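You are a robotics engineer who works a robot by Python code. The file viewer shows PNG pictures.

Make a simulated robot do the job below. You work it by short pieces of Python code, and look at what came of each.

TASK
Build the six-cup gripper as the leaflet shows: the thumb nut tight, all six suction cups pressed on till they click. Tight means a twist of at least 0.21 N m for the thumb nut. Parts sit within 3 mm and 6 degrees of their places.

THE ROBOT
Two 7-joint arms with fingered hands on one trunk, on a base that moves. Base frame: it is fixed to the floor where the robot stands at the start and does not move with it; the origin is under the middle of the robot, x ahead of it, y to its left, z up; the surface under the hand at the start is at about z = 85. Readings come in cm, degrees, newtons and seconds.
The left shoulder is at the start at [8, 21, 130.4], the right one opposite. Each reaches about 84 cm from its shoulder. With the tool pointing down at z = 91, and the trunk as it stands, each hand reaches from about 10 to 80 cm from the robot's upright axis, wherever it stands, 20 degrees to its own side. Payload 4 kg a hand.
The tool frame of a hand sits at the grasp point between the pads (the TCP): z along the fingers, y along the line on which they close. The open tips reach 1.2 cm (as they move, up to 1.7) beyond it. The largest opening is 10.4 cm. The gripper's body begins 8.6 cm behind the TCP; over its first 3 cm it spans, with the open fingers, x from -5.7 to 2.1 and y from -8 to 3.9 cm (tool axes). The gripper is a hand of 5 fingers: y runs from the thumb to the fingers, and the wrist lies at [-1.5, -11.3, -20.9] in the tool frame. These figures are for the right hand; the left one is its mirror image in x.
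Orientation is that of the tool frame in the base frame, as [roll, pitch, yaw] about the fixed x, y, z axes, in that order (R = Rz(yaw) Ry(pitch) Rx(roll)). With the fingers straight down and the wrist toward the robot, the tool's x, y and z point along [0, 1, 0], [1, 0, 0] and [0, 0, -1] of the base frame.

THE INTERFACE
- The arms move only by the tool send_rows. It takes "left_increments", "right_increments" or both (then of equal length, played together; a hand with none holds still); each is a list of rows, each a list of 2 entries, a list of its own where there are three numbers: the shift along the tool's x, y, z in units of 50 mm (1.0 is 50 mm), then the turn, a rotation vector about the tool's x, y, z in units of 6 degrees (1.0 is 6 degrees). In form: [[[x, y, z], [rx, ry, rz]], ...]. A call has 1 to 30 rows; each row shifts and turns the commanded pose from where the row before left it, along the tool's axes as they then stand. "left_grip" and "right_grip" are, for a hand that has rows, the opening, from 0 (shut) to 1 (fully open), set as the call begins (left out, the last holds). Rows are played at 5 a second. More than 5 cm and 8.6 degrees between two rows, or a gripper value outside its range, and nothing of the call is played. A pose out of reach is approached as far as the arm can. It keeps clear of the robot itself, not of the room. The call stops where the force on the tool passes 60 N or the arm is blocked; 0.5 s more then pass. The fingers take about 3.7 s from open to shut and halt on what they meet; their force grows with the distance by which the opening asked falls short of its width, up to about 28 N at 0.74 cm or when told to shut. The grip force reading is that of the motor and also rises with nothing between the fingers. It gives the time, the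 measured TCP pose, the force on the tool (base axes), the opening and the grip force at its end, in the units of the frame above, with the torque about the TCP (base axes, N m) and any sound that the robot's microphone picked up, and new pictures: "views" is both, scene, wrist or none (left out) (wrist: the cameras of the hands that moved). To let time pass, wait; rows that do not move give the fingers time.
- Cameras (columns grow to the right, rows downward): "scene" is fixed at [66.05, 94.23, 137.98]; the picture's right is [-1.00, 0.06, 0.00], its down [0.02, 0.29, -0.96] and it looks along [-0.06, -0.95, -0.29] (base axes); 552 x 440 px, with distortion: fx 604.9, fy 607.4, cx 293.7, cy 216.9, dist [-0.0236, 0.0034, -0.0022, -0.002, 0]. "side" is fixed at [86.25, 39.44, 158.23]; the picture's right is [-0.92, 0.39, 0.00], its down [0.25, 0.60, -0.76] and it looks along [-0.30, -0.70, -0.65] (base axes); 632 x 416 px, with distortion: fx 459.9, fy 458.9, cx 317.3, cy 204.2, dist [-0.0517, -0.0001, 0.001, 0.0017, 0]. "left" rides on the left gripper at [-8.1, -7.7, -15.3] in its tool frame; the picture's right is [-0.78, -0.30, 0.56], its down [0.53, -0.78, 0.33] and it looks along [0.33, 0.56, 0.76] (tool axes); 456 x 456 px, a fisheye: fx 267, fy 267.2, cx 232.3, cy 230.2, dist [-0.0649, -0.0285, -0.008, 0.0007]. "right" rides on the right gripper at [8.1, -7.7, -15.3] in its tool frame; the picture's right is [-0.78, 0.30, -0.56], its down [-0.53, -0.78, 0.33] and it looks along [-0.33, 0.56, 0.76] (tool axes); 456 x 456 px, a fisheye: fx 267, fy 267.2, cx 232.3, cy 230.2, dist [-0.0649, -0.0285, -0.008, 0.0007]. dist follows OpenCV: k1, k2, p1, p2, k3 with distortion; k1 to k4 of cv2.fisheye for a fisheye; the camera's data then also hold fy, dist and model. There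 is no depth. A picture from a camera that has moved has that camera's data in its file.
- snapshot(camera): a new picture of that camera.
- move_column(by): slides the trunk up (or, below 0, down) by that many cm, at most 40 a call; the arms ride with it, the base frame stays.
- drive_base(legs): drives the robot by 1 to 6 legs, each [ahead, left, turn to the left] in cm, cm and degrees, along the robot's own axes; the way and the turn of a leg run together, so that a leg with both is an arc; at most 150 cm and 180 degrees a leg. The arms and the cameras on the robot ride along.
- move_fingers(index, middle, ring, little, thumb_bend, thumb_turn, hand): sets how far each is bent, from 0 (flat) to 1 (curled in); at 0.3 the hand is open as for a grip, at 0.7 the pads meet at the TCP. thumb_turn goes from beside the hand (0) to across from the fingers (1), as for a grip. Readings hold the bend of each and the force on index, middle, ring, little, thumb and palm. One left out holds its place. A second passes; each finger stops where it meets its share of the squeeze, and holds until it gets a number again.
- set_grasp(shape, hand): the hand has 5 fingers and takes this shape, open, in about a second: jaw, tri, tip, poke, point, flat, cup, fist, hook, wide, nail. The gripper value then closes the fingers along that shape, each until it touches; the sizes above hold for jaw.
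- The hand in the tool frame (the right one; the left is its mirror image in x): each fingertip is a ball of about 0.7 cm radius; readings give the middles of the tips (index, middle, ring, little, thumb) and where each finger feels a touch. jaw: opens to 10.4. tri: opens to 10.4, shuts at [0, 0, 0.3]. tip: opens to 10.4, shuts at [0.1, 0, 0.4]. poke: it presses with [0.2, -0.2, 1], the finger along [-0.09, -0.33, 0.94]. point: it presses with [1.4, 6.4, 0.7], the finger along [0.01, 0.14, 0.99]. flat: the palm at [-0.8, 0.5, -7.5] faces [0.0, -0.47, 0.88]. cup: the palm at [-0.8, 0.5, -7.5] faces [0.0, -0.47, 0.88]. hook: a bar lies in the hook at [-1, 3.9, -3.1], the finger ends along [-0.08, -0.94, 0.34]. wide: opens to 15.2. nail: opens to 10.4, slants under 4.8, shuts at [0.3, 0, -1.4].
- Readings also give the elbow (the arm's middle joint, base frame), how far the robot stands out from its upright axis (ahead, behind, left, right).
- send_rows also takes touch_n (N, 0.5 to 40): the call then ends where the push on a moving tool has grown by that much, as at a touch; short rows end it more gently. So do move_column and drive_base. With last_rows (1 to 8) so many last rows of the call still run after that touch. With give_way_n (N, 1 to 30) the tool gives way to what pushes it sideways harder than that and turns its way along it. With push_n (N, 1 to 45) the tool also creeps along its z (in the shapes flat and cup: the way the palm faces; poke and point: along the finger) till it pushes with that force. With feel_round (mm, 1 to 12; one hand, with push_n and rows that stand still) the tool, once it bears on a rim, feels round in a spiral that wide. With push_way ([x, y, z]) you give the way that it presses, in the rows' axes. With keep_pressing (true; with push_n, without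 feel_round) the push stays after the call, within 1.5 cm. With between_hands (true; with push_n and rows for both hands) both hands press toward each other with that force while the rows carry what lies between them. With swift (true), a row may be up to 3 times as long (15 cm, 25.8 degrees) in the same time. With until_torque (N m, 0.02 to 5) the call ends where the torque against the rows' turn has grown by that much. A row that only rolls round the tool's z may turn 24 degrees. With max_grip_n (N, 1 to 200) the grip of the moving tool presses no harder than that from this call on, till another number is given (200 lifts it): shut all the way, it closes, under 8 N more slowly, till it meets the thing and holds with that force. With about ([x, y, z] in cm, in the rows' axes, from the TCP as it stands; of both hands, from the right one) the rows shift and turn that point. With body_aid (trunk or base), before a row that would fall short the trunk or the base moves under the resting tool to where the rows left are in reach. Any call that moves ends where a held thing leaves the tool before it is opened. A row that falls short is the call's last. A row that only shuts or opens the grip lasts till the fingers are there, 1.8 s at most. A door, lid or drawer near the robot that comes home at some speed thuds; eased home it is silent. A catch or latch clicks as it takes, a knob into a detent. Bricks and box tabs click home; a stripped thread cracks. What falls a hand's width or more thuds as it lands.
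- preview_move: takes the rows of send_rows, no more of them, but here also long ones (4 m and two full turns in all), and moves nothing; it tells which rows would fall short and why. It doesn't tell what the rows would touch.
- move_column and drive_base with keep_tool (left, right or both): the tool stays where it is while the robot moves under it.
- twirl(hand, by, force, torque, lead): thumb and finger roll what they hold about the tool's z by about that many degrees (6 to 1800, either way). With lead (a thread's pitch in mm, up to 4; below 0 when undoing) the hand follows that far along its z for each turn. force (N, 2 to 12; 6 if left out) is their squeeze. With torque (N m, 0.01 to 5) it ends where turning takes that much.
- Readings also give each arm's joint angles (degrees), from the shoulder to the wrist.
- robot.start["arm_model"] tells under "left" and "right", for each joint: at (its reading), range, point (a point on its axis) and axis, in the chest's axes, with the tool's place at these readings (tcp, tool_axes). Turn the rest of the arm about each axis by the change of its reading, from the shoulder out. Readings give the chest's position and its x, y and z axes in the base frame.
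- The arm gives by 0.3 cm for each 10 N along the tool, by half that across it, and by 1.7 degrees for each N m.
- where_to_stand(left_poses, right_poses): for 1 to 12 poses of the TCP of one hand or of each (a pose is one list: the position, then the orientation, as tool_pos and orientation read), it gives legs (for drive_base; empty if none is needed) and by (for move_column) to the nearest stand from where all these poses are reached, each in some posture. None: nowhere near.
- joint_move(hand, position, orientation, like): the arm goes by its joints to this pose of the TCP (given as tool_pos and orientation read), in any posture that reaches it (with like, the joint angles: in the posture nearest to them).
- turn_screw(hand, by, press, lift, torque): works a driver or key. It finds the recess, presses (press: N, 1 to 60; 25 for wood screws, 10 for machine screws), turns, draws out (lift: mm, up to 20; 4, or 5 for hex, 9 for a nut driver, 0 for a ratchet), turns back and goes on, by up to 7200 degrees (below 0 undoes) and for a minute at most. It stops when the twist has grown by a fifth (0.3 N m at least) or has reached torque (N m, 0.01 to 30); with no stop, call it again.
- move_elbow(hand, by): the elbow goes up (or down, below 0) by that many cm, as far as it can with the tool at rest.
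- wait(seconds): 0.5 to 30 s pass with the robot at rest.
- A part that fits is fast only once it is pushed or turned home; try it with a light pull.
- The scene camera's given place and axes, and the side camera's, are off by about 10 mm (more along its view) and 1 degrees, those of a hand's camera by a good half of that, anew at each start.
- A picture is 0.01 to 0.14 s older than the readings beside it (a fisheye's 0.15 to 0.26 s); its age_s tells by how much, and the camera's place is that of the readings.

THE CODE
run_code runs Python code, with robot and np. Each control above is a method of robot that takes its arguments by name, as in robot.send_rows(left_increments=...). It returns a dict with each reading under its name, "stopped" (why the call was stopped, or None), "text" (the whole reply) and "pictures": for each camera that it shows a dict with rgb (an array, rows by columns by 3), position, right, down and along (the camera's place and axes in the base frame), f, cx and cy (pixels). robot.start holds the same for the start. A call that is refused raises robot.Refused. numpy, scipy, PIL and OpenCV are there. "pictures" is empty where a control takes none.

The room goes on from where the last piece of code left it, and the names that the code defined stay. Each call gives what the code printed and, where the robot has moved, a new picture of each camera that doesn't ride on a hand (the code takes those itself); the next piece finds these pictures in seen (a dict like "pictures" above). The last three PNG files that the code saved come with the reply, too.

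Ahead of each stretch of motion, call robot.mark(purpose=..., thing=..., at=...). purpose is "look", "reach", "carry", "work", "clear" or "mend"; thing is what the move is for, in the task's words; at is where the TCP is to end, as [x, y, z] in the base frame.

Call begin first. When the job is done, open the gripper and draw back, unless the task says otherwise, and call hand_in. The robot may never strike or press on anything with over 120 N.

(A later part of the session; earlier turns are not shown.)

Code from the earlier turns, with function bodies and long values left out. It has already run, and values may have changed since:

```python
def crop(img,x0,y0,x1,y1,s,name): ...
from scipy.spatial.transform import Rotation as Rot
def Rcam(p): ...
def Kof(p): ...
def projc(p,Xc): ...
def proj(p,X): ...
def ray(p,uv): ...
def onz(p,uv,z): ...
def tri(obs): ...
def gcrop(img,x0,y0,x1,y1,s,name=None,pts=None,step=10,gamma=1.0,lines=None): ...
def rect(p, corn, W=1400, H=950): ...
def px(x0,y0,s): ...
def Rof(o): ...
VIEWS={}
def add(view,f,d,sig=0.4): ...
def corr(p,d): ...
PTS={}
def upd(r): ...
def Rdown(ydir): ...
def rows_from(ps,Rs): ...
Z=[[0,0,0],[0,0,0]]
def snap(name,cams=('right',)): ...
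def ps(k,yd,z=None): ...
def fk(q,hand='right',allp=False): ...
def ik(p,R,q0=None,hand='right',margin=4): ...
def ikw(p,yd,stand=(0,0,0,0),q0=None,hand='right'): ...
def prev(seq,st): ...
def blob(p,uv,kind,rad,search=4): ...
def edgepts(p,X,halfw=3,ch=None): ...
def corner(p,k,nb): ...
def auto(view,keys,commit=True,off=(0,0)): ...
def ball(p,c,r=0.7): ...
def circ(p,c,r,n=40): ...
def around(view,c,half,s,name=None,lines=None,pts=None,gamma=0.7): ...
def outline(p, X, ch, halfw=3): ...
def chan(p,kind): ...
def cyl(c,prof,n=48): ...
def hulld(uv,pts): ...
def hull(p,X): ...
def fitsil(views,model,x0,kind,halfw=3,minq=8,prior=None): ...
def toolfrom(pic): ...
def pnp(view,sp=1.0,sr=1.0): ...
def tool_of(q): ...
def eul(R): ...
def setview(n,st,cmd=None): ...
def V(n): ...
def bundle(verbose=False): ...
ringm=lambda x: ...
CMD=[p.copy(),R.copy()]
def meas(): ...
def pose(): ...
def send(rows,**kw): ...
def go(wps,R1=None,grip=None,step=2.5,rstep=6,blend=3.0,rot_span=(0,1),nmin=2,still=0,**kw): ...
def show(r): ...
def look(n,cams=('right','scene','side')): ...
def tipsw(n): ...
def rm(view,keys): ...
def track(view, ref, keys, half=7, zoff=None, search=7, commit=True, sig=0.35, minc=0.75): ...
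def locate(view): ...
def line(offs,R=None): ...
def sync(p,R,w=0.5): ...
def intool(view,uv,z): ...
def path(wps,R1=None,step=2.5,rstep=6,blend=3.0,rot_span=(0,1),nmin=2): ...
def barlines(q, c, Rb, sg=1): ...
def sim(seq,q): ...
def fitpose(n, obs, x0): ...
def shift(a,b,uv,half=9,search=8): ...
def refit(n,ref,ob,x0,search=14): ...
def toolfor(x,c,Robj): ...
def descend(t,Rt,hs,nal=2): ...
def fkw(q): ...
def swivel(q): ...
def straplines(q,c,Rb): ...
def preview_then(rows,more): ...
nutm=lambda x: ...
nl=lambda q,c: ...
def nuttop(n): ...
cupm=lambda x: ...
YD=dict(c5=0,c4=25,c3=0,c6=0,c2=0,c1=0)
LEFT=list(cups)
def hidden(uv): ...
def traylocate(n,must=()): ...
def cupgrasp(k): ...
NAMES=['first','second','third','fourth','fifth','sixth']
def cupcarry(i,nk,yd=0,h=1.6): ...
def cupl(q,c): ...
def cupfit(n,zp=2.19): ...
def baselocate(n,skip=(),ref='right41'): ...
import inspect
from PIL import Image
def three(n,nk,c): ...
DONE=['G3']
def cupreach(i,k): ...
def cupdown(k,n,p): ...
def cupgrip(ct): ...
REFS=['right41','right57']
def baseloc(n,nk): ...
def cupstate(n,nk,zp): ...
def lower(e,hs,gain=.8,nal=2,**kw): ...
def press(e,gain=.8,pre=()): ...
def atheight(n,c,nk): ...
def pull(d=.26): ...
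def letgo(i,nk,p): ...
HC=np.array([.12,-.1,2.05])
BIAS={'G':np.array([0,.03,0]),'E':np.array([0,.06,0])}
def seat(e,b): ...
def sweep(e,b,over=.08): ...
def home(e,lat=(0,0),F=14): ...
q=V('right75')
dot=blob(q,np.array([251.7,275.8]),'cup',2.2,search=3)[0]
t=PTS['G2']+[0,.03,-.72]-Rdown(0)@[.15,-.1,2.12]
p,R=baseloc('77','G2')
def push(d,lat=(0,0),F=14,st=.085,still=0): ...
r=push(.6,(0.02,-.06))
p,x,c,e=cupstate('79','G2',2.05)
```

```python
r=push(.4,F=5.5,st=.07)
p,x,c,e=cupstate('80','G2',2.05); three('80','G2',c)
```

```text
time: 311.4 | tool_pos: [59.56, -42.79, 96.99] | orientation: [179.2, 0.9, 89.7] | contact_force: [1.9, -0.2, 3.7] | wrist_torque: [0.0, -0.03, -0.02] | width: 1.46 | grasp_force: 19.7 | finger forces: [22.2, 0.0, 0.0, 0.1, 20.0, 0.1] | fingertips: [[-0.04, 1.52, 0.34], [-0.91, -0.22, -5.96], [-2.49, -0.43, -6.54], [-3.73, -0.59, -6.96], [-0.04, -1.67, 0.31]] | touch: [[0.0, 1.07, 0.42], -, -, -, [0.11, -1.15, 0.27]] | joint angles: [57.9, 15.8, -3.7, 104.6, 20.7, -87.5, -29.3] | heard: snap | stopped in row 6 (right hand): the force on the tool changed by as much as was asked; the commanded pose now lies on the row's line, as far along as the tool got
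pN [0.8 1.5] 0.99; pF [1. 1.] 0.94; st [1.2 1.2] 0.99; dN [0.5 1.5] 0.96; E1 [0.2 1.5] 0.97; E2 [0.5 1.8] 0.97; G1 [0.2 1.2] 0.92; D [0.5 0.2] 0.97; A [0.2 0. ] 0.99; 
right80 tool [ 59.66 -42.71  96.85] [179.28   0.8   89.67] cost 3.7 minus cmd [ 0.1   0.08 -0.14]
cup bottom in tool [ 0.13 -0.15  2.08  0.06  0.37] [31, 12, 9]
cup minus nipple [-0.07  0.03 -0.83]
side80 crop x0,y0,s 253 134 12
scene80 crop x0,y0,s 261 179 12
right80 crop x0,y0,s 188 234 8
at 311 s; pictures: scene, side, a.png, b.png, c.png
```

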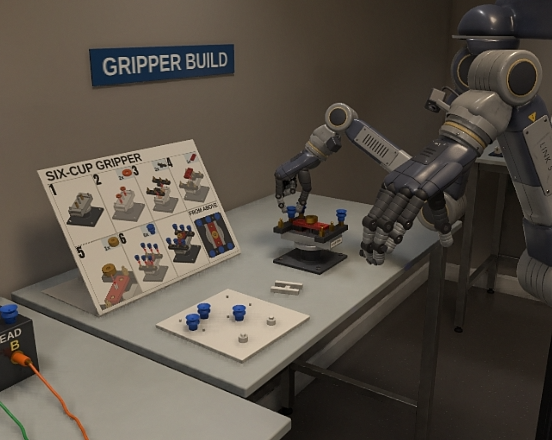

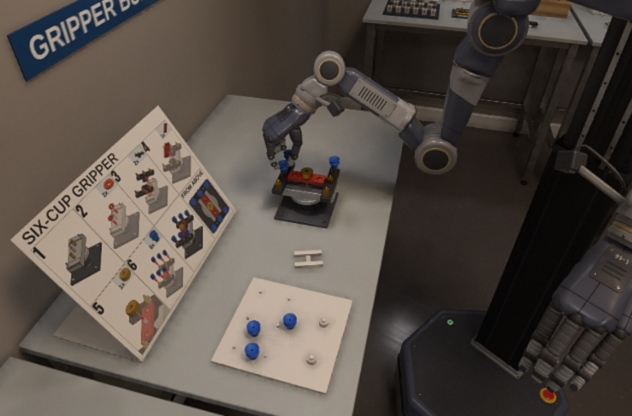

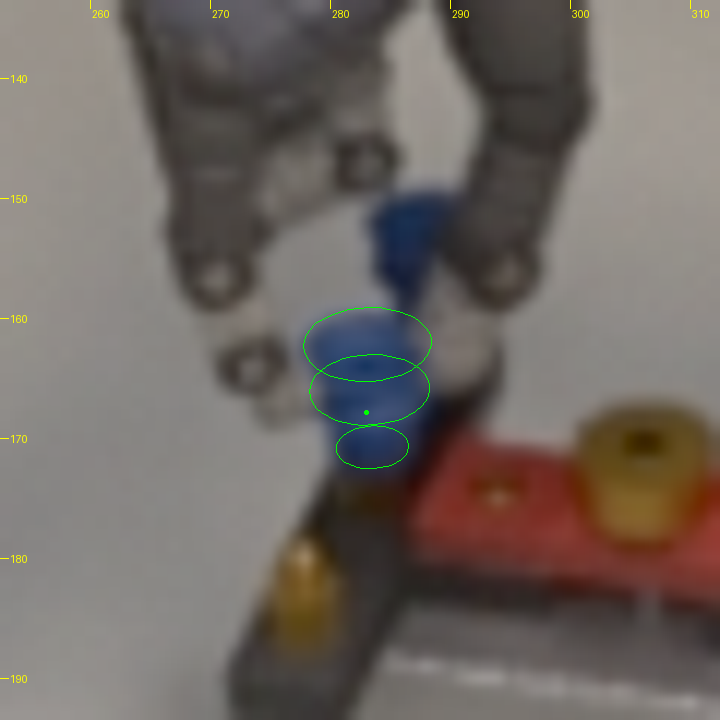

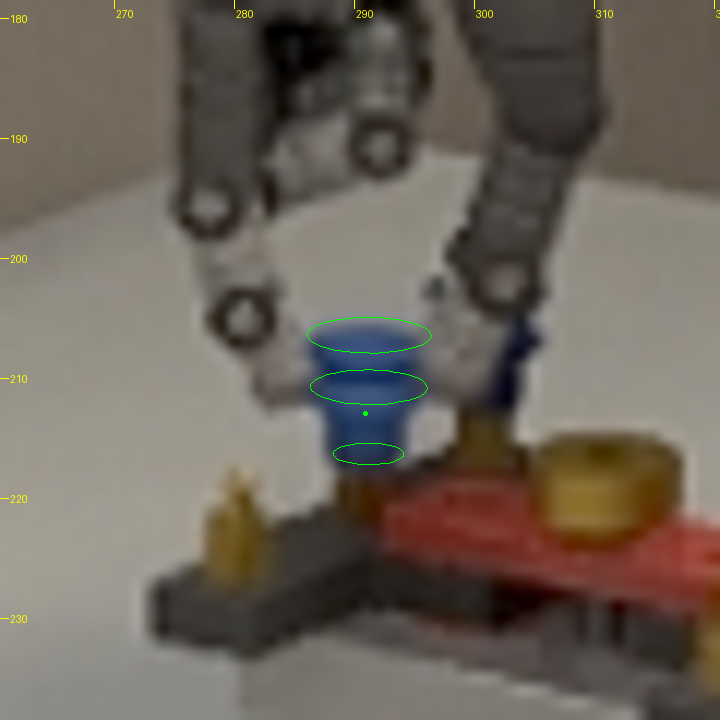

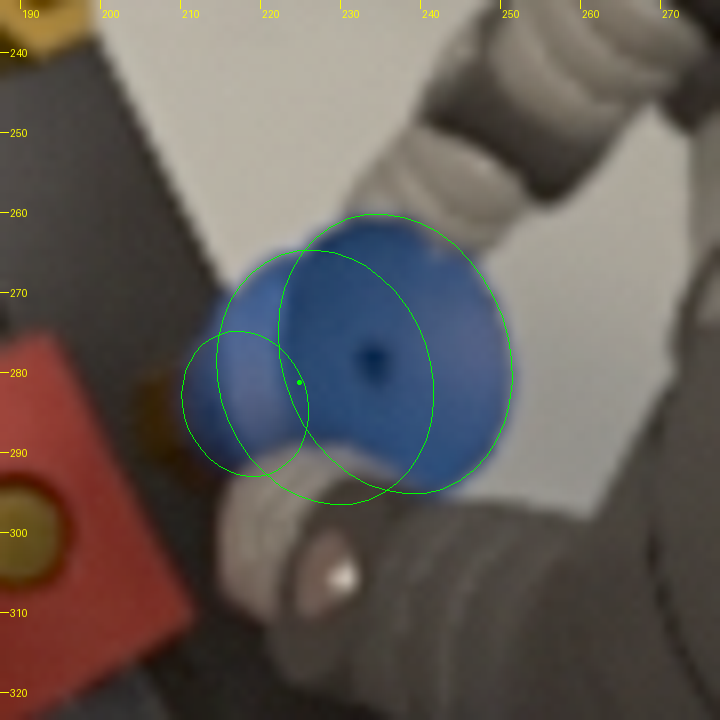

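```python
robot.mark(purpose='work',thing='third suction cup',at=(p+[0,0,.1]).round(1).tolist())
def letgo(i,nk,p):
    CMD[0]=p+[0,0,.12]
    robot.mark(purpose='clear',thing=NAMES[i]+' suction cup',at=(p+[0,0,4]).round(1).tolist())
    r=send([Z],right_grip=.37); show(r); DONE.append(nk); CMD[1]=meas()[1]; return r
r=pull(.34)
p,x,c,e=cupstate('81','G2',2.1)
if r['right_mean force'][2]<-1 and 'pop' not in r['text'] and e[2]<-.74:
    r=letgo(2,'G2',p)
    if 'pop' not in r['text'] and r['right_width']>3:
        t=cupreach(3,'c6')
        look('82'); p,R=traylocate('82',must=['c6'])
        Image.fromarray(V('right82')['rgb']).resize((912,912),Image.LANCZOS).save('c.png')
```

```text
meas-cmd [-0.04  0.01 -0.31] [ 0.6   0.5  -0.01]
time: 312.8 | tool_pos: [59.52, -42.78, 97.02] | orientation: [179.7, 0.3, 89.7] | contact_force: [4.3, 0.9, 0.0] | mean force: [4.94, 0.73, 0.38] | wrist_torque: [-0.01, -0.07, 0.03] | width: 1.47 | grasp_force: 19.5 | finger forces: [23.1, 0.0, 0.1, 0.0, 17.8, 0.1] | fingertips: [[0.02, 1.5, 0.51], [-0.91, -0.22, -5.96], [-2.49, -0.43, -6.54], [-3.73, -0.59, -6.96], [-0.04, -1.67, 0.31]] | touch: [[0.0, 1.23, 0.5], -, -, -, [0.06, -1.2, 0.29]] | joint angles: [58.1, 16.1, -3.5, 104.6, 21.0, -88.3, -29.2]
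pN [0.8 1.5] 0.98; pF [0.8 1.2] 0.95; st [1.  1.2] 0.99; dN [0.2 1.5] 0.94; E1 [0.  1.2] 0.98; E2 [0.5 1.8] 0.96; G1 [0.  1.2] 0.94; D [0.  0.2] 0.98; A [0. 0.] 0.99; 
right81 tool [ 59.59 -42.69  96.87] [179.66   0.24  89.65] cost 3.3 minus cmd [ 0.03  0.1  -0.46]
cup bottom in tool [ 0.09 -0.09  2.12  0.12  0.14] [32, 11, 9]
cup minus nipple [-0.09  0.04 -0.84]
at 313 s; pictures: scene, side
```

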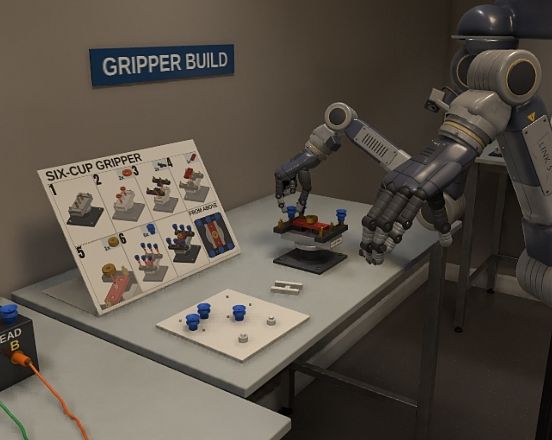

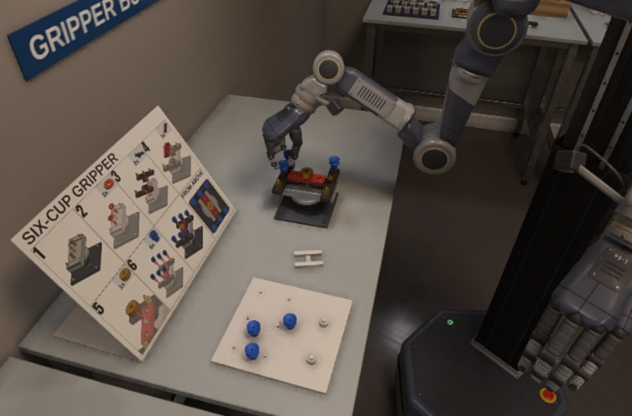

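```python
r=send(line([[.05,.01,.04],[.1,.02,.08],[.1,.02,.12]])+[Z]*3); show(r)
p,x,c,e=cupstate('82','G2',2.1)
if r['right_mean force'][2]<-1 and 'pop' not in r['text'] and e[2]<-.74:
    r=letgo(2,'G2',p)
    if 'pop' not in r['text'] and r['right_width']>3:
        t=cupreach(3,'c6')
        look('83'); p,R=traylocate('83',must=['c6'])
        Image.fromarray(V('right83')['rgb']).resize((912,912),Image.LANCZOS).save('c.png')
```

```text
meas-cmd [-0.12 -0.02 -0.42] [ 0.7   0.6  -0.01]
time: 314.1 | tool_pos: [59.54, -42.79, 97.03] | orientation: [179.8, 0.2, 89.7] | contact_force: [2.6, 1.2, 0.2] | mean force: [3.79, 0.27, 0.46] | wrist_torque: [0.0, -0.03, 0.01] | width: 1.47 | grasp_force: 19.5 | finger forces: [21.9, 0.0, 0.0, 0.0, 18.6, 0.1] | fingertips: [[0.0, 1.53, 0.43], [-0.91, -0.22, -5.96], [-2.49, -0.43, -6.54], [-3.73, -0.59, -6.96], [-0.04, -1.67, 0.31]] | touch: [[0.06, 1.17, 0.49], -, -, -, [0.08, -1.17, 0.3]] | joint angles: [58.0, 16.3, -3.5, 104.4, 21.0, -88.4, -29.1]
pN [0.8 1.2] 0.99; pF [1.2 0.8] 0.95; st [1.5 1. ] 0.99; dN [0.5 1.2] 0.96; E1 [0.2 1. ] 0.98; E2 [0.5 1.5] 0.96; G1 [0.5 1. ] 0.94; D [0.2 0. ] 0.98; A [0.2 0. ] 0.99; 
right82 tool [ 59.6  -42.7   96.89] [179.82   0.17  89.65] cost 3.7 minus cmd [-0.06  0.07 -0.56]
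cup bottom in tool [ 0.09 -0.09  2.13 -0.48 -0.18] [31, 12, 9]
cup minus nipple [-0.09  0.03 -0.83]
at 314 s; pictures: scene, side
```

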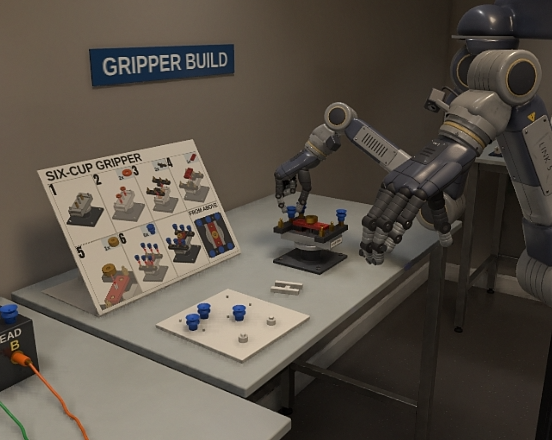

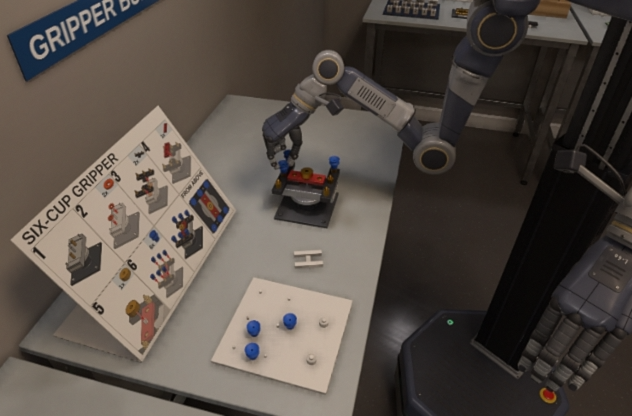

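```python
r=send(line([[min(.08,.03*(i+1)),0,.04*(i+1)] for i in range(9)]),touch_n=2.5); show(r)
p,x,c,e=cupstate('83','G2',2.1)
if (r['stopped'] or r['right_contact_force'][2]<-1.5) and 'pop' not in r['text'] and e[2]<-.74:
    r=letgo(2,'G2',p-[0,0,.05])
    if 'pop' not in r['text'] and r['right_width']>3:
        t=cupreach(3,'c6')
        look('84'); p,R=traylocate('84',must=['c6'])
        Image.fromarray(V('right84')['rgb']).resize((912,912),Image.LANCZOS).save('c.png')
```

```text
time: 315.7 | tool_pos: [59.56, -42.8, 97.04] | orientation: [179.8, 0.3, 89.7] | contact_force: [1.9, 1.5, -0.7] | wrist_torque: [0.0, -0.05, -0.01] | width: 1.46 | grasp_force: 20.2 | finger forces: [20.8, 0.0, 0.0, 0.0, 18.8, 0.1] | fingertips: [[0.0, 1.53, 0.43], [-0.91, -0.22, -5.96], [-2.49, -0.43, -6.54], [-3.73, -0.59, -6.96], [-0.04, -1.67, 0.31]] | touch: [[-0.06, 1.12, 0.37], -, -, -, [0.05, -1.25, 0.32]] | joint angles: [57.9, 16.3, -3.5, 104.4, 20.9, -88.3, -29.1] | stopped in row 5 (right hand): the force on the tool changed by as much as was asked; the commanded pose now lies on the row's line, as far along as the tool got
pN [0.8 1.2] 0.99; pF [1.2 0.8] 0.97; st [1.5 1.2] 0.99; dN [0.5 1.2] 0.95; E1 [0.2 1.2] 0.98; E2 [0.8 1.8] 0.96; G1 [0.2 1. ] 0.93; D [0.2 0.2] 0.98; A [0.2 0. ] 0.99; 
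right83 tool [ 59.62 -42.7   96.91] [179.78   0.25  89.62] cost 4.3 minus cmd [ 0.06  0.1  -0.13]
cup bottom in tool [ 0.1  -0.11  2.14 -0.28  0.07] [31, 11, 9]
cup minus nipple [-0.09  0.04 -0.83]
meas-cmd [ 0.09 -0.05  0.2 ] [0. 0. 0.]
time: 317.2 | tool_pos: [59.71, -42.75, 97.18] | orientation: [179.8, 0.3, 89.7] | contact_force: [0.6, -0.7, -0.7] | mean force: [0.33, 0.73, -0.63] | wrist_torque: [-0.01, 0.04, 0.01] | width: 3.89 | grasp_force: 0.0 | finger forces: [0.1, 0.1, 0.1, 0.0, 0.0, 0.0] | fingertips: [[0.01, 2.7, 0.39], [-0.89, -0.24, -4.64], [-2.52, -0.67, -5.64], [-3.7, -0.79, -6.33], [-0.05, -2.72, 0.37]] | joint angles: [57.9, 16.6, -3.5, 104.2, 20.8, -88.5, -29.0]
meas-cmd [ 0.05 -0.17 -0.1 ] [-0.1 -0.1  0.1]
time: 323.1 | tool_pos: [71.1, -8.3, 89.93] | orientation: [179.9, 0.1, 90.1] | contact_force: [-0.7, 0.6, -0.4] | wrist_torque: [0.0, -0.01, -0.01] | width: 3.8 | grasp_force: 0.1 | finger forces: [0.1, 0.1, 0.1, 0.0, 0.1, 0.1] | fingertips: [[0.0, 2.63, 0.34], [-0.86, -0.42, -4.74], [-2.52, -0.67, -5.64], [-3.61, -0.82, -6.17], [-0.05, -2.72, 0.37]] | joint angles: [13.1, 28.2, -25.3, 76.2, -7.6, -70.0, 32.9]
c1 [ 0.8 -0.6] 31; c6 [ 1.2 -1. ] 34; B [ 1.2 -0.7] 0; C [ 1.  -0.5] 0; 
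right84 tool [71.01 -8.24 89.92] [179.98  -0.03  89.98] cost 1.0 minus cmd [-0.04 -0.11 -0.11]
at 323 s; pictures: scene, side, c.png
```

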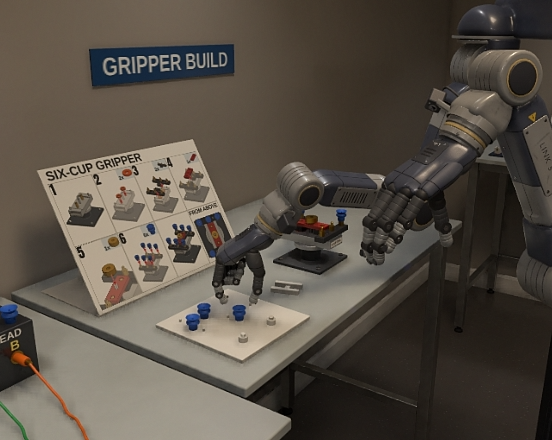

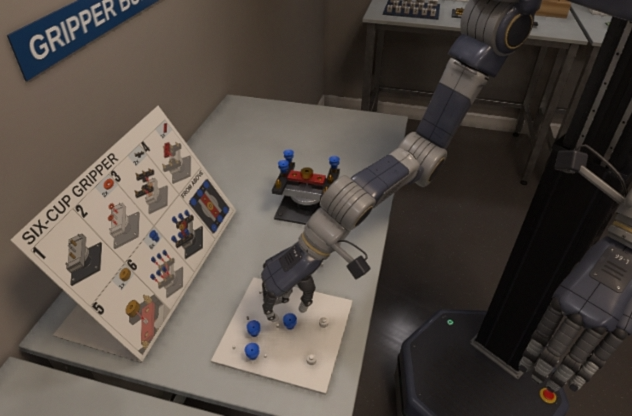

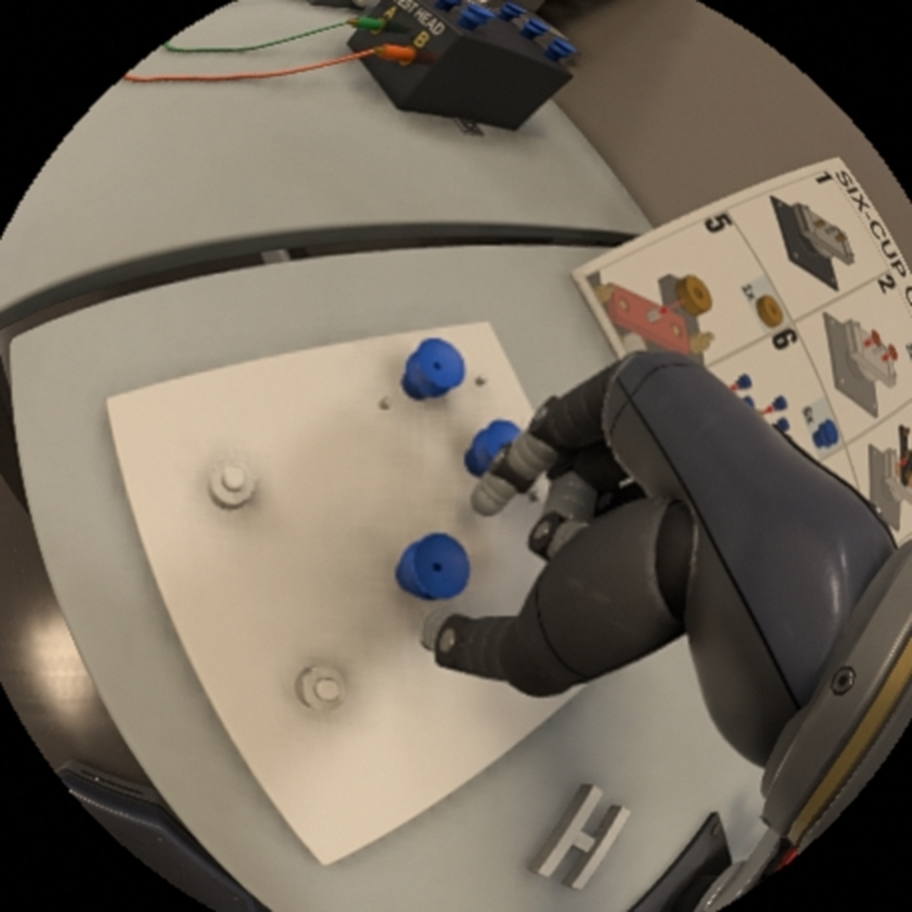

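```python
def cupgrasp(k): return np.r_[PTS[k][:2],87.85]-Rdown(YD[k])@[0.08,-.1,0]
def cupgrip(ct):
    d=np.array([ct[0]-.08,ct[1]+.1,0])*.8
    if np.linalg.norm(d)<.08: r=send([Z],right_grip=0,max_grip_n=20)
    else: r=send([[list(d/5),[0,0,0]]]+[Z]*7,right_grip=0,max_grip_n=20)
    show(r); return r
ct,r=cupdown('c6','85',p)
if abs(ct[0]-.08)<.3 and abs(ct[1]+.1)<.3 and abs(ct[2]-.11)<.2 and not r['stopped']:
    r=cupgrip(ct)
    look('86'); p,R=traylocate('86'); x=cupfit('86',2.1)
    around('side86',PTS['c6'],40,9,'a.png'); around('scene86',PTS['c6'],40,9,'b.png'); around('right86',PTS['c6'],60,6,'c.png')
```

```text
meas-cmd [-0.01  0.08  0.21] [-0.1 -0.1  0.1]
time: 324.2 | tool_pos: [71.04, -8.11, 88.06] | orientation: [179.9, 0.1, 90.1] | contact_force: [0.4, 0.4, -0.9] | wrist_torque: [0.02, -0.01, 0.04] | width: 3.38 | grasp_force: 0.0 | finger forces: [0.0, 0.1, 0.0, 0.0, 0.0, 0.0] | fingertips: [[0.09, 2.44, 0.45], [-0.86, -0.42, -4.74], [-2.46, -0.62, -5.49], [-3.7, -0.85, -6.04], [0.02, -2.49, 0.32]] | joint angles: [12.8, 27.3, -25.4, 73.7, -8.4, -66.8, 33.9]
c1 [-1.2  1. ] 37; c6 [-1.4  0.3] 26; B [0.3 1.3] 0; C [-0.8 -0.7] 0; 
right85 tool [71.06 -8.14 88.24] [179.93  -0.01  90.02] cost 1.9 minus cmd [0.01 0.05 0.39]
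cup dot in tool [ 0.03 -0.11  0.5 ]
at 324 s; pictures: scene, side
```

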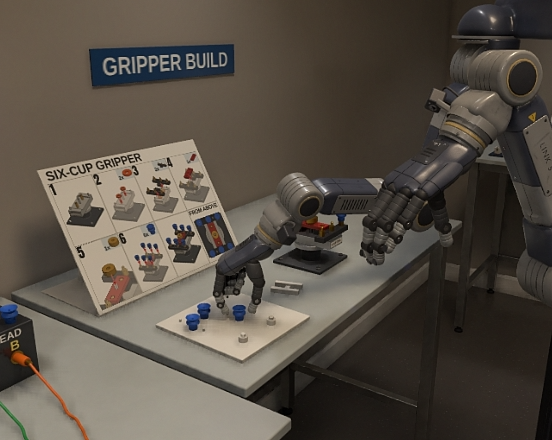

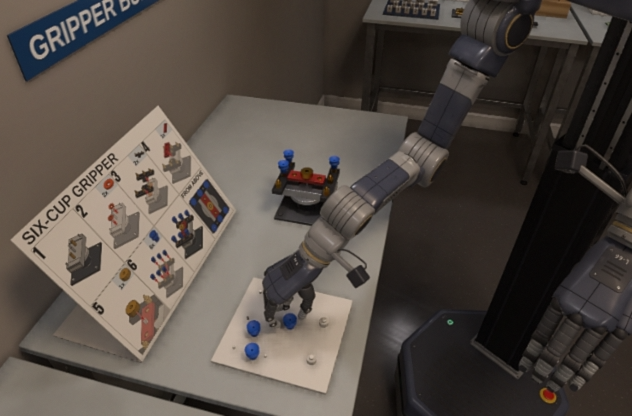

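```python
look('86'); p,R=traylocate('86',must=['c6']); ct=R.T@(PTS['c6']-p); print(ct.round(2)); x=cupfit('86',2.2)
print({k:v for k,v in VIEWS['right86'][1].items() if k in('age_s','time')},{k:v for k,v in VIEWS['right85'][1].items() if k in('age_s','time')})
around('side86',PTS['c6'],40,9,'a.png'); around('scene86',PTS['c6'],40,9,'b.png'); around('right86',PTS['c6'],60,6,'c.png')
```

```text
c1 [-1.3  1. ] 36; c6 [-1.4  0.2] 25; B [0.3 1.2] 0; C [-0.8 -0.7] 0; 
right86 tool [71.05 -8.14 88.24] [179.93  -0.01  90.02] cost 2.0 minus cmd [0.   0.05 0.39]
[ 0.03 -0.1   0.5 ]
cup bottom in tool [ 0.1  -0.14  2.41 -1.7  -0.97] [31, 10, 11]
{'age_s': 0.22} {'age_s': 0.22}
side86 crop x0,y0,s 249 279 9
scene86 crop x0,y0,s 199 269 9
right86 crop x0,y0,s 171 220 6
at 324 s; pictures: a.png, b.png, c.png
```

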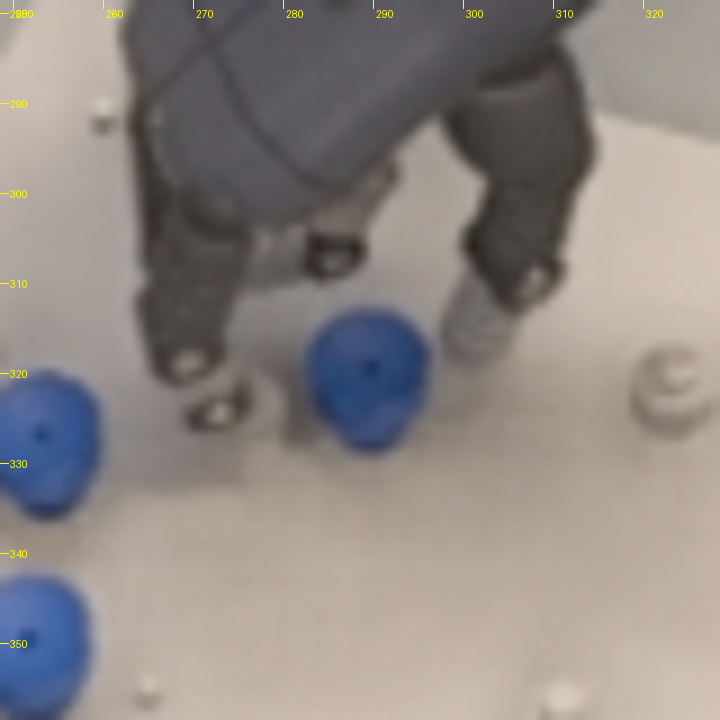

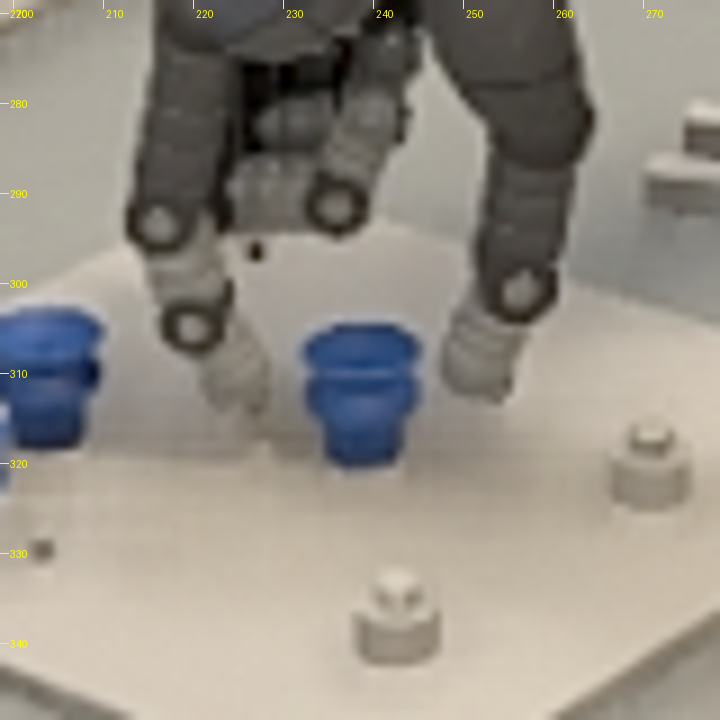

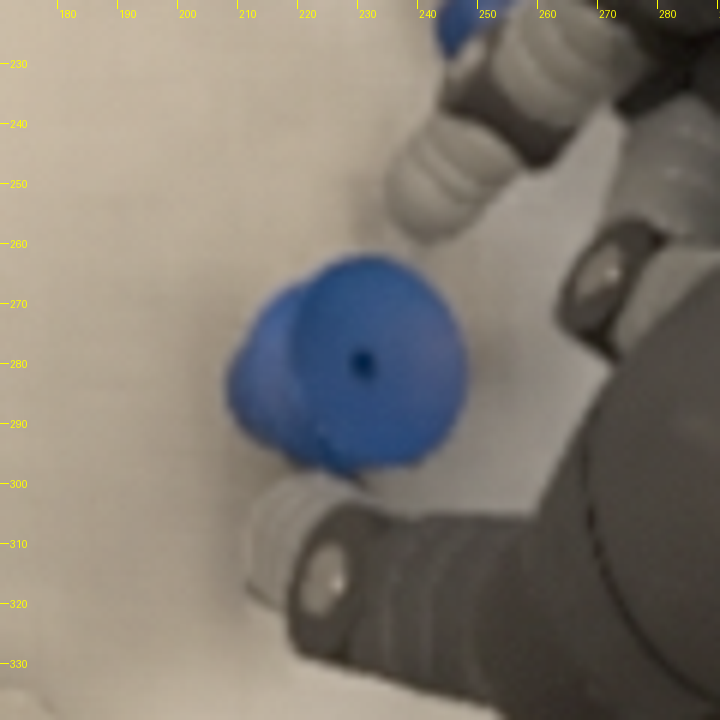

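```python
r=send([[[-.03/5,0,.14/5],[0,0,0]]]+[Z]*8,right_grip=0,max_grip_n=20); show(r)
look('87'); p,R=traylocate('87'); x=cupfit('87',2.15)
around('side87',PTS['c6'],40,9,'a.png'); around('scene87',PTS['c6'],40,9,'b.png'); around('right87',PTS['c6'],60,6,'c.png')
```

```text
meas-cmd [ 0.02 -0.03  0.3 ] [-0.1 -0.1  0.1]
time: 326.2 | tool_pos: [71.07, -8.25, 88.01] | orientation: [179.9, 0.1, 90.1] | contact_force: [-0.2, 0.1, 0.0] | mean force: [0.07, -0.19, 0.0] | wrist_torque: [0.0, 0.01, -0.03] | width: 1.93 | grasp_force: 20.2 | finger forces: [16.9, 0.1, 0.0, 0.0, 16.9, 0.1] | fingertips: [[0.02, 1.7, 0.29], [-0.89, -0.29, -5.79], [-2.5, -0.57, -6.5], [-3.57, -0.67, -7.04], [0.7, -1.48, 0.27]] | touch: [[0.07, 1.26, 0.31], -, -, -, [0.52, -1.05, 0.29]] | joint angles: [12.9, 27.1, -25.4, 73.5, -8.4, -66.5, 33.9]
c1 [ 0.4 -0.1] 35; B [-0.5  0.2] 0; C [0.4 1.4] 0; 
right87 tool [71.07 -8.17 87.86] [179.93  -0.02  90.03] cost 1.1 minus cmd [0.02 0.05 0.15]
cup bottom in tool [0.36 0.05 2.06 0.56 4.19] [34, 10, 11]
side87 crop x0,y0,s 249 279 9
scene87 crop x0,y0,s 199 269 9
right87 crop x0,y0,s 174 219 6
at 326 s; pictures: scene, side, a.png, b.png, c.png
```

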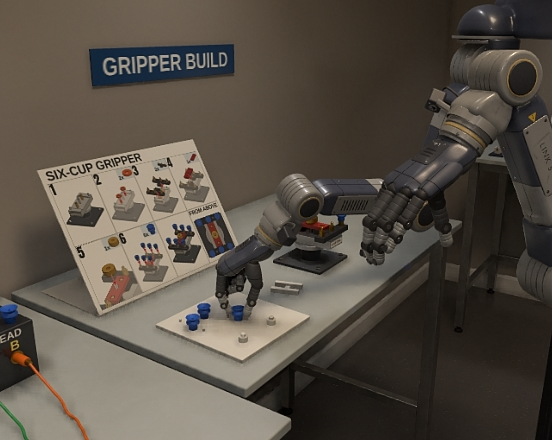

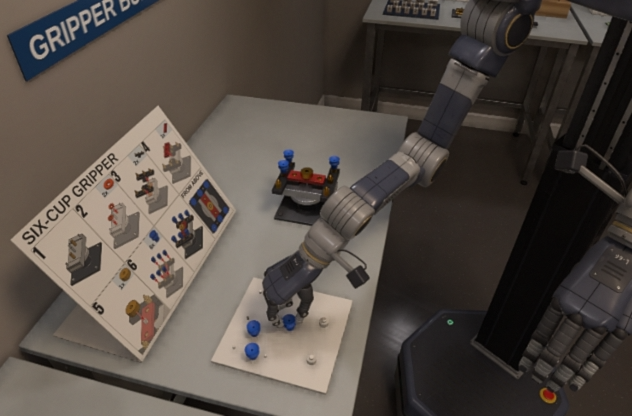

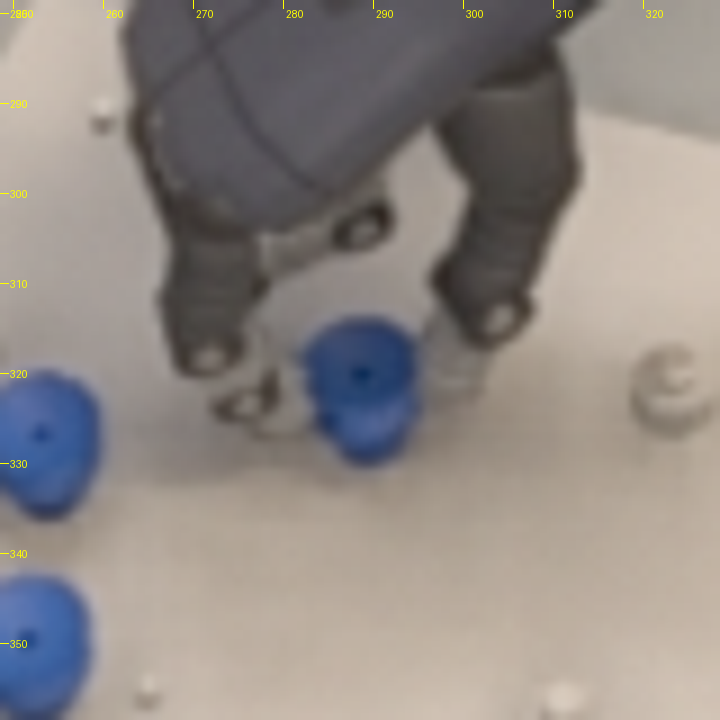

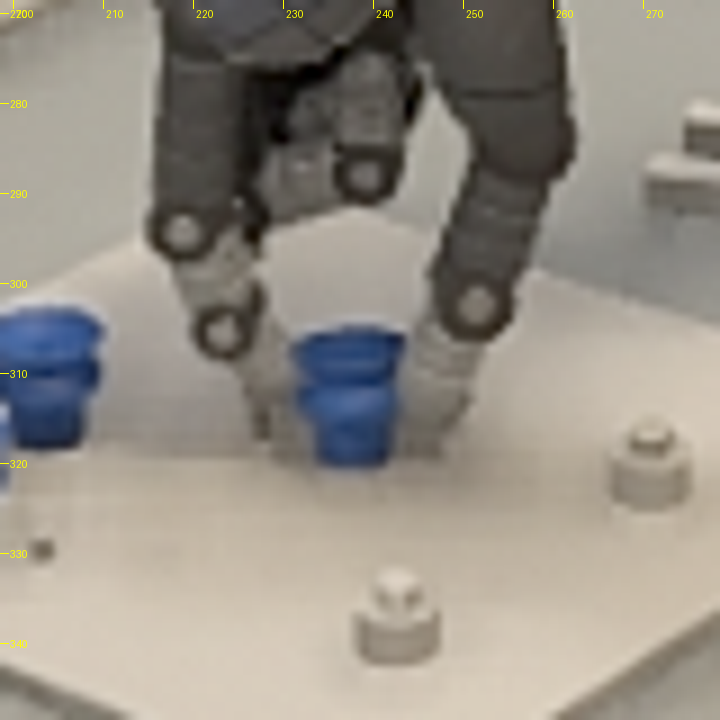

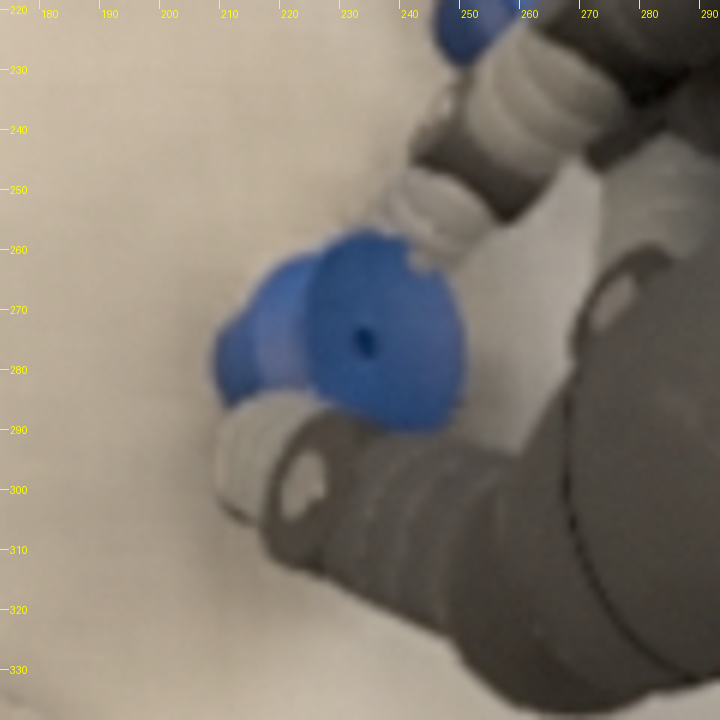

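```python
def cupcarry(i,nk,yd=0,h=1.1,**kw):
    p,R=pose(); t=PTS[nk]+BIAS[nk[0]]+[0,0,h]-Rdown(yd)@HC
    robot.mark(purpose='carry',thing=NAMES[i]+' suction cup',at=(t-[0,0,h]).round(1).tolist())
    r=go([np.r_[p[:2],100.6],t+[0,0,2.2],t],Rdown(yd),step=3.0,blend=[5,1.5],rot_span=(.1,.8),still=2,**kw); show(r); return t
LEFT.remove('c6'); CMD[0]+=(p-CMD[0])*.5
HC=np.array([.2,-.05,2.08]); HC0=HC.copy()
t=cupcarry(3,'E2',max_grip_n=14)
p,x,c,e=cupstate('88','E2',2.08); three('88','E2',c)
```

```text
meas-cmd [ 0.03 -0.07  0.24] [ 0.  -0.1  0.1]
time: 331.6 | tool_pos: [50.69, -36.29, 99.02] | orientation: [179.9, 0.0, 90.1] | contact_force: [0.6, 0.1, -0.5] | mean force: [0.11, -0.2, -0.34] | wrist_torque: [0.01, 0.02, 0.0] | width: 1.95 | grasp_force: 14.4 | finger forces: [12.3, 0.1, 0.0, 0.1, 12.3, 0.0] | fingertips: [[0.03, 1.75, 0.41], [-0.96, -0.17, -5.84], [-2.67, -0.41, -6.58], [-3.76, -0.54, -7.06], [-0.07, -1.62, 0.32]] | touch: [[0.04, 1.32, 0.32], -, -, -, [-0.09, -1.0, 0.38]] | joint angles: [53.3, -0.6, 1.6, 127.3, 20.7, -94.8, -27.8]
dN [-1.  -0.2] 0.96; E1 [-4.2 -5.5] 0.65; D [-0.2 -0.8] 0.99; A [-0.2 -0.5] 0.99; 
right88 tool [ 50.68 -36.3   98.95] [-179.98    0.01   90.03] cost 1.1 minus cmd [ 0.01 -0.09  0.17]
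cup bottom in tool [0.07 0.01 2.05 3.65 3.39] [33, 11, 11]
cup minus nipple [ 0.07 -0.16  1.3 ]
side88 crop x0,y0,s 300 141 12
scene88 crop x0,y0,s 302 187 12
right88 crop x0,y0,s 171 238 8
at 332 s; pictures: scene, side, a.png, b.png, c.png
```

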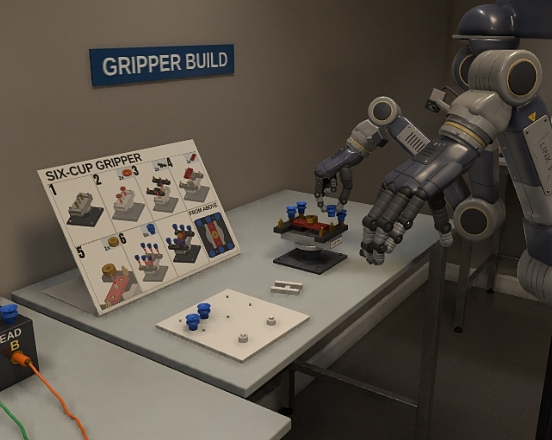

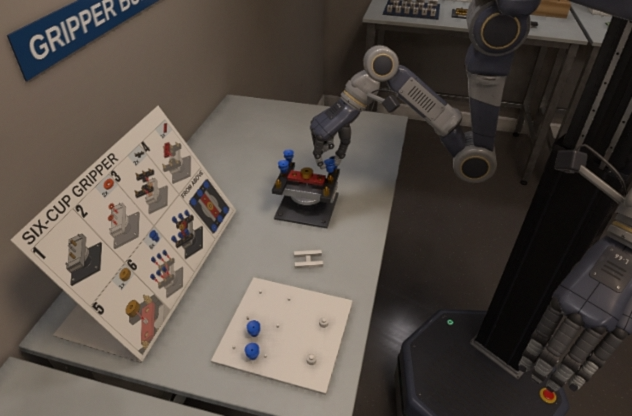

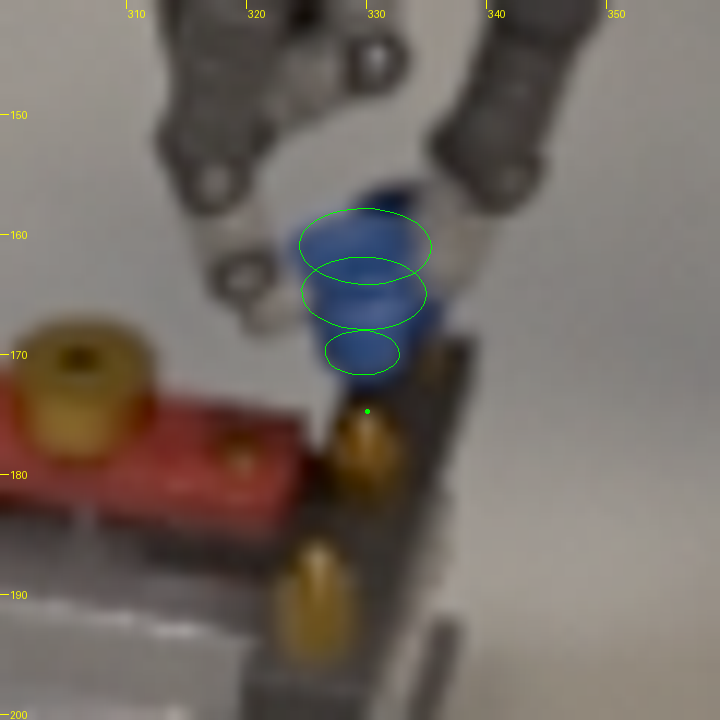

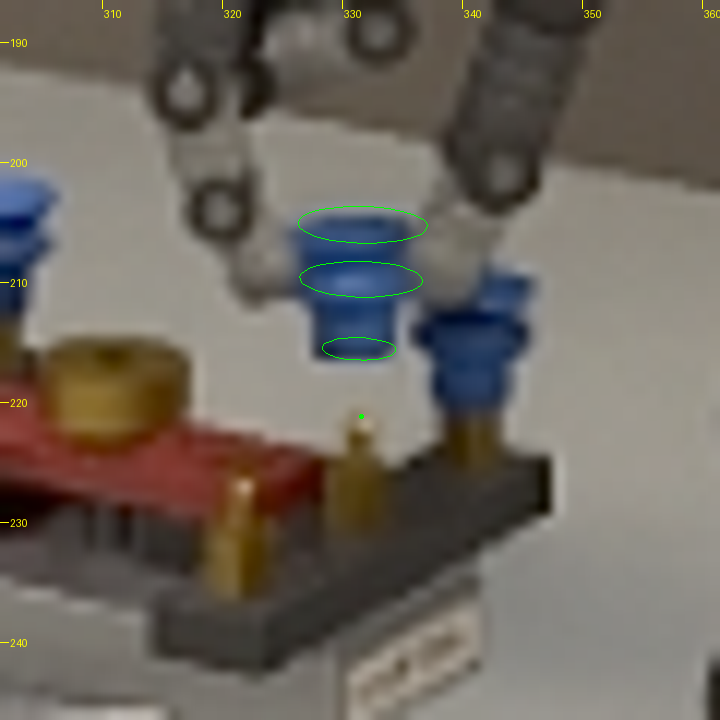

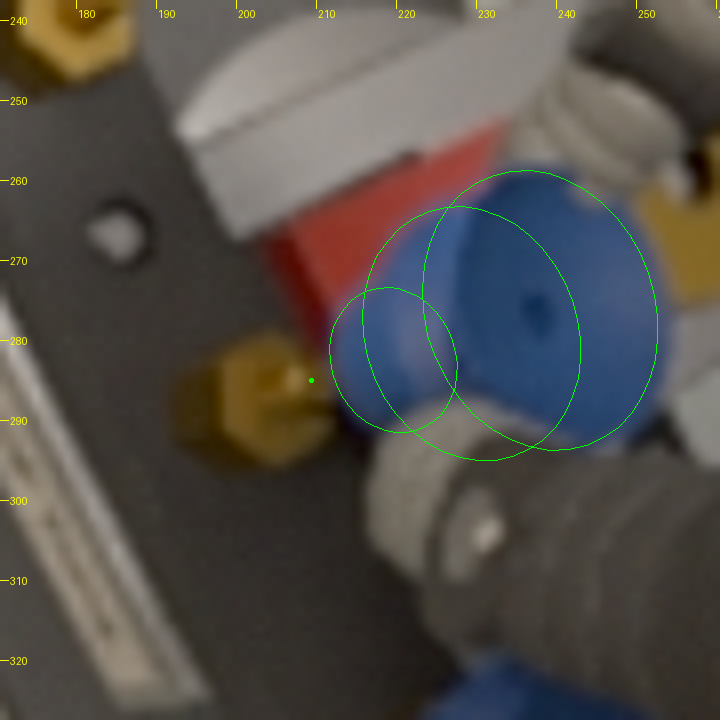

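```python
REFS.append('right88')
src=inspect.getsource(cupfit).replace("def cupfit(n,zp=2.19)","def cupfit(n,zp=2.19,ts=8.)").replace("x[3:]/2.5","x[3:]/ts")
exec(src)
for n_,zp in(('50',2.08),('64',1.8),('71',2.06),('80',2.08),('88',2.06)): x=cupfit(n_,zp)
def three(n,nk,c=None):
    p_,R_=tool_of(V('right'+n)); Rc=R_@Rot.from_rotvec(np.radians([x[3],x[4],0])).as_matrix(); c_=p_+R_@x[:3]; a=np.linspace(0,2*np.pi,40)
    for cam,nm in(('side','a.png'),('scene','b.png'),('right','c.png')):
        q=V(cam+n); Ls=[proj(q,c_+np.c_[r_*np.cos(a),r_*np.sin(a),-z+0*a]@Rc.T) for r_,z in[(.7,0),(1.16,1.38),(1.22,2.45)]]
        around(cam+n,PTS[nk]+[0,0,1],30 if cam!='right' else 45,12 if cam!='right' else 8,nm,pts=[proj(q,PTS[nk])[0]],lines=Ls)
three('88','E2')
```

```text
cup bottom in tool [ 0.38 -0.22  2.05  0.52  0.46] [32, 11, 12]
cup bottom in tool [ 0.24 -0.19  1.76 -0.4   0.45] [32, 11, 13]
cup bottom in tool [-0.03 -0.01  2.07  0.41 -0.76] [32, 11, 11]
cup bottom in tool [ 0.12 -0.14  2.1   0.06  0.36] [31, 12, 9]
cup bottom in tool [0.08 0.   2.04 3.85 3.64] [32, 11, 11]
side88 crop x0,y0,s 300 141 12
scene88 crop x0,y0,s 302 187 12
right88 crop x0,y0,s 171 238 8
at 332 s; pictures: a.png, b.png, c.png
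```

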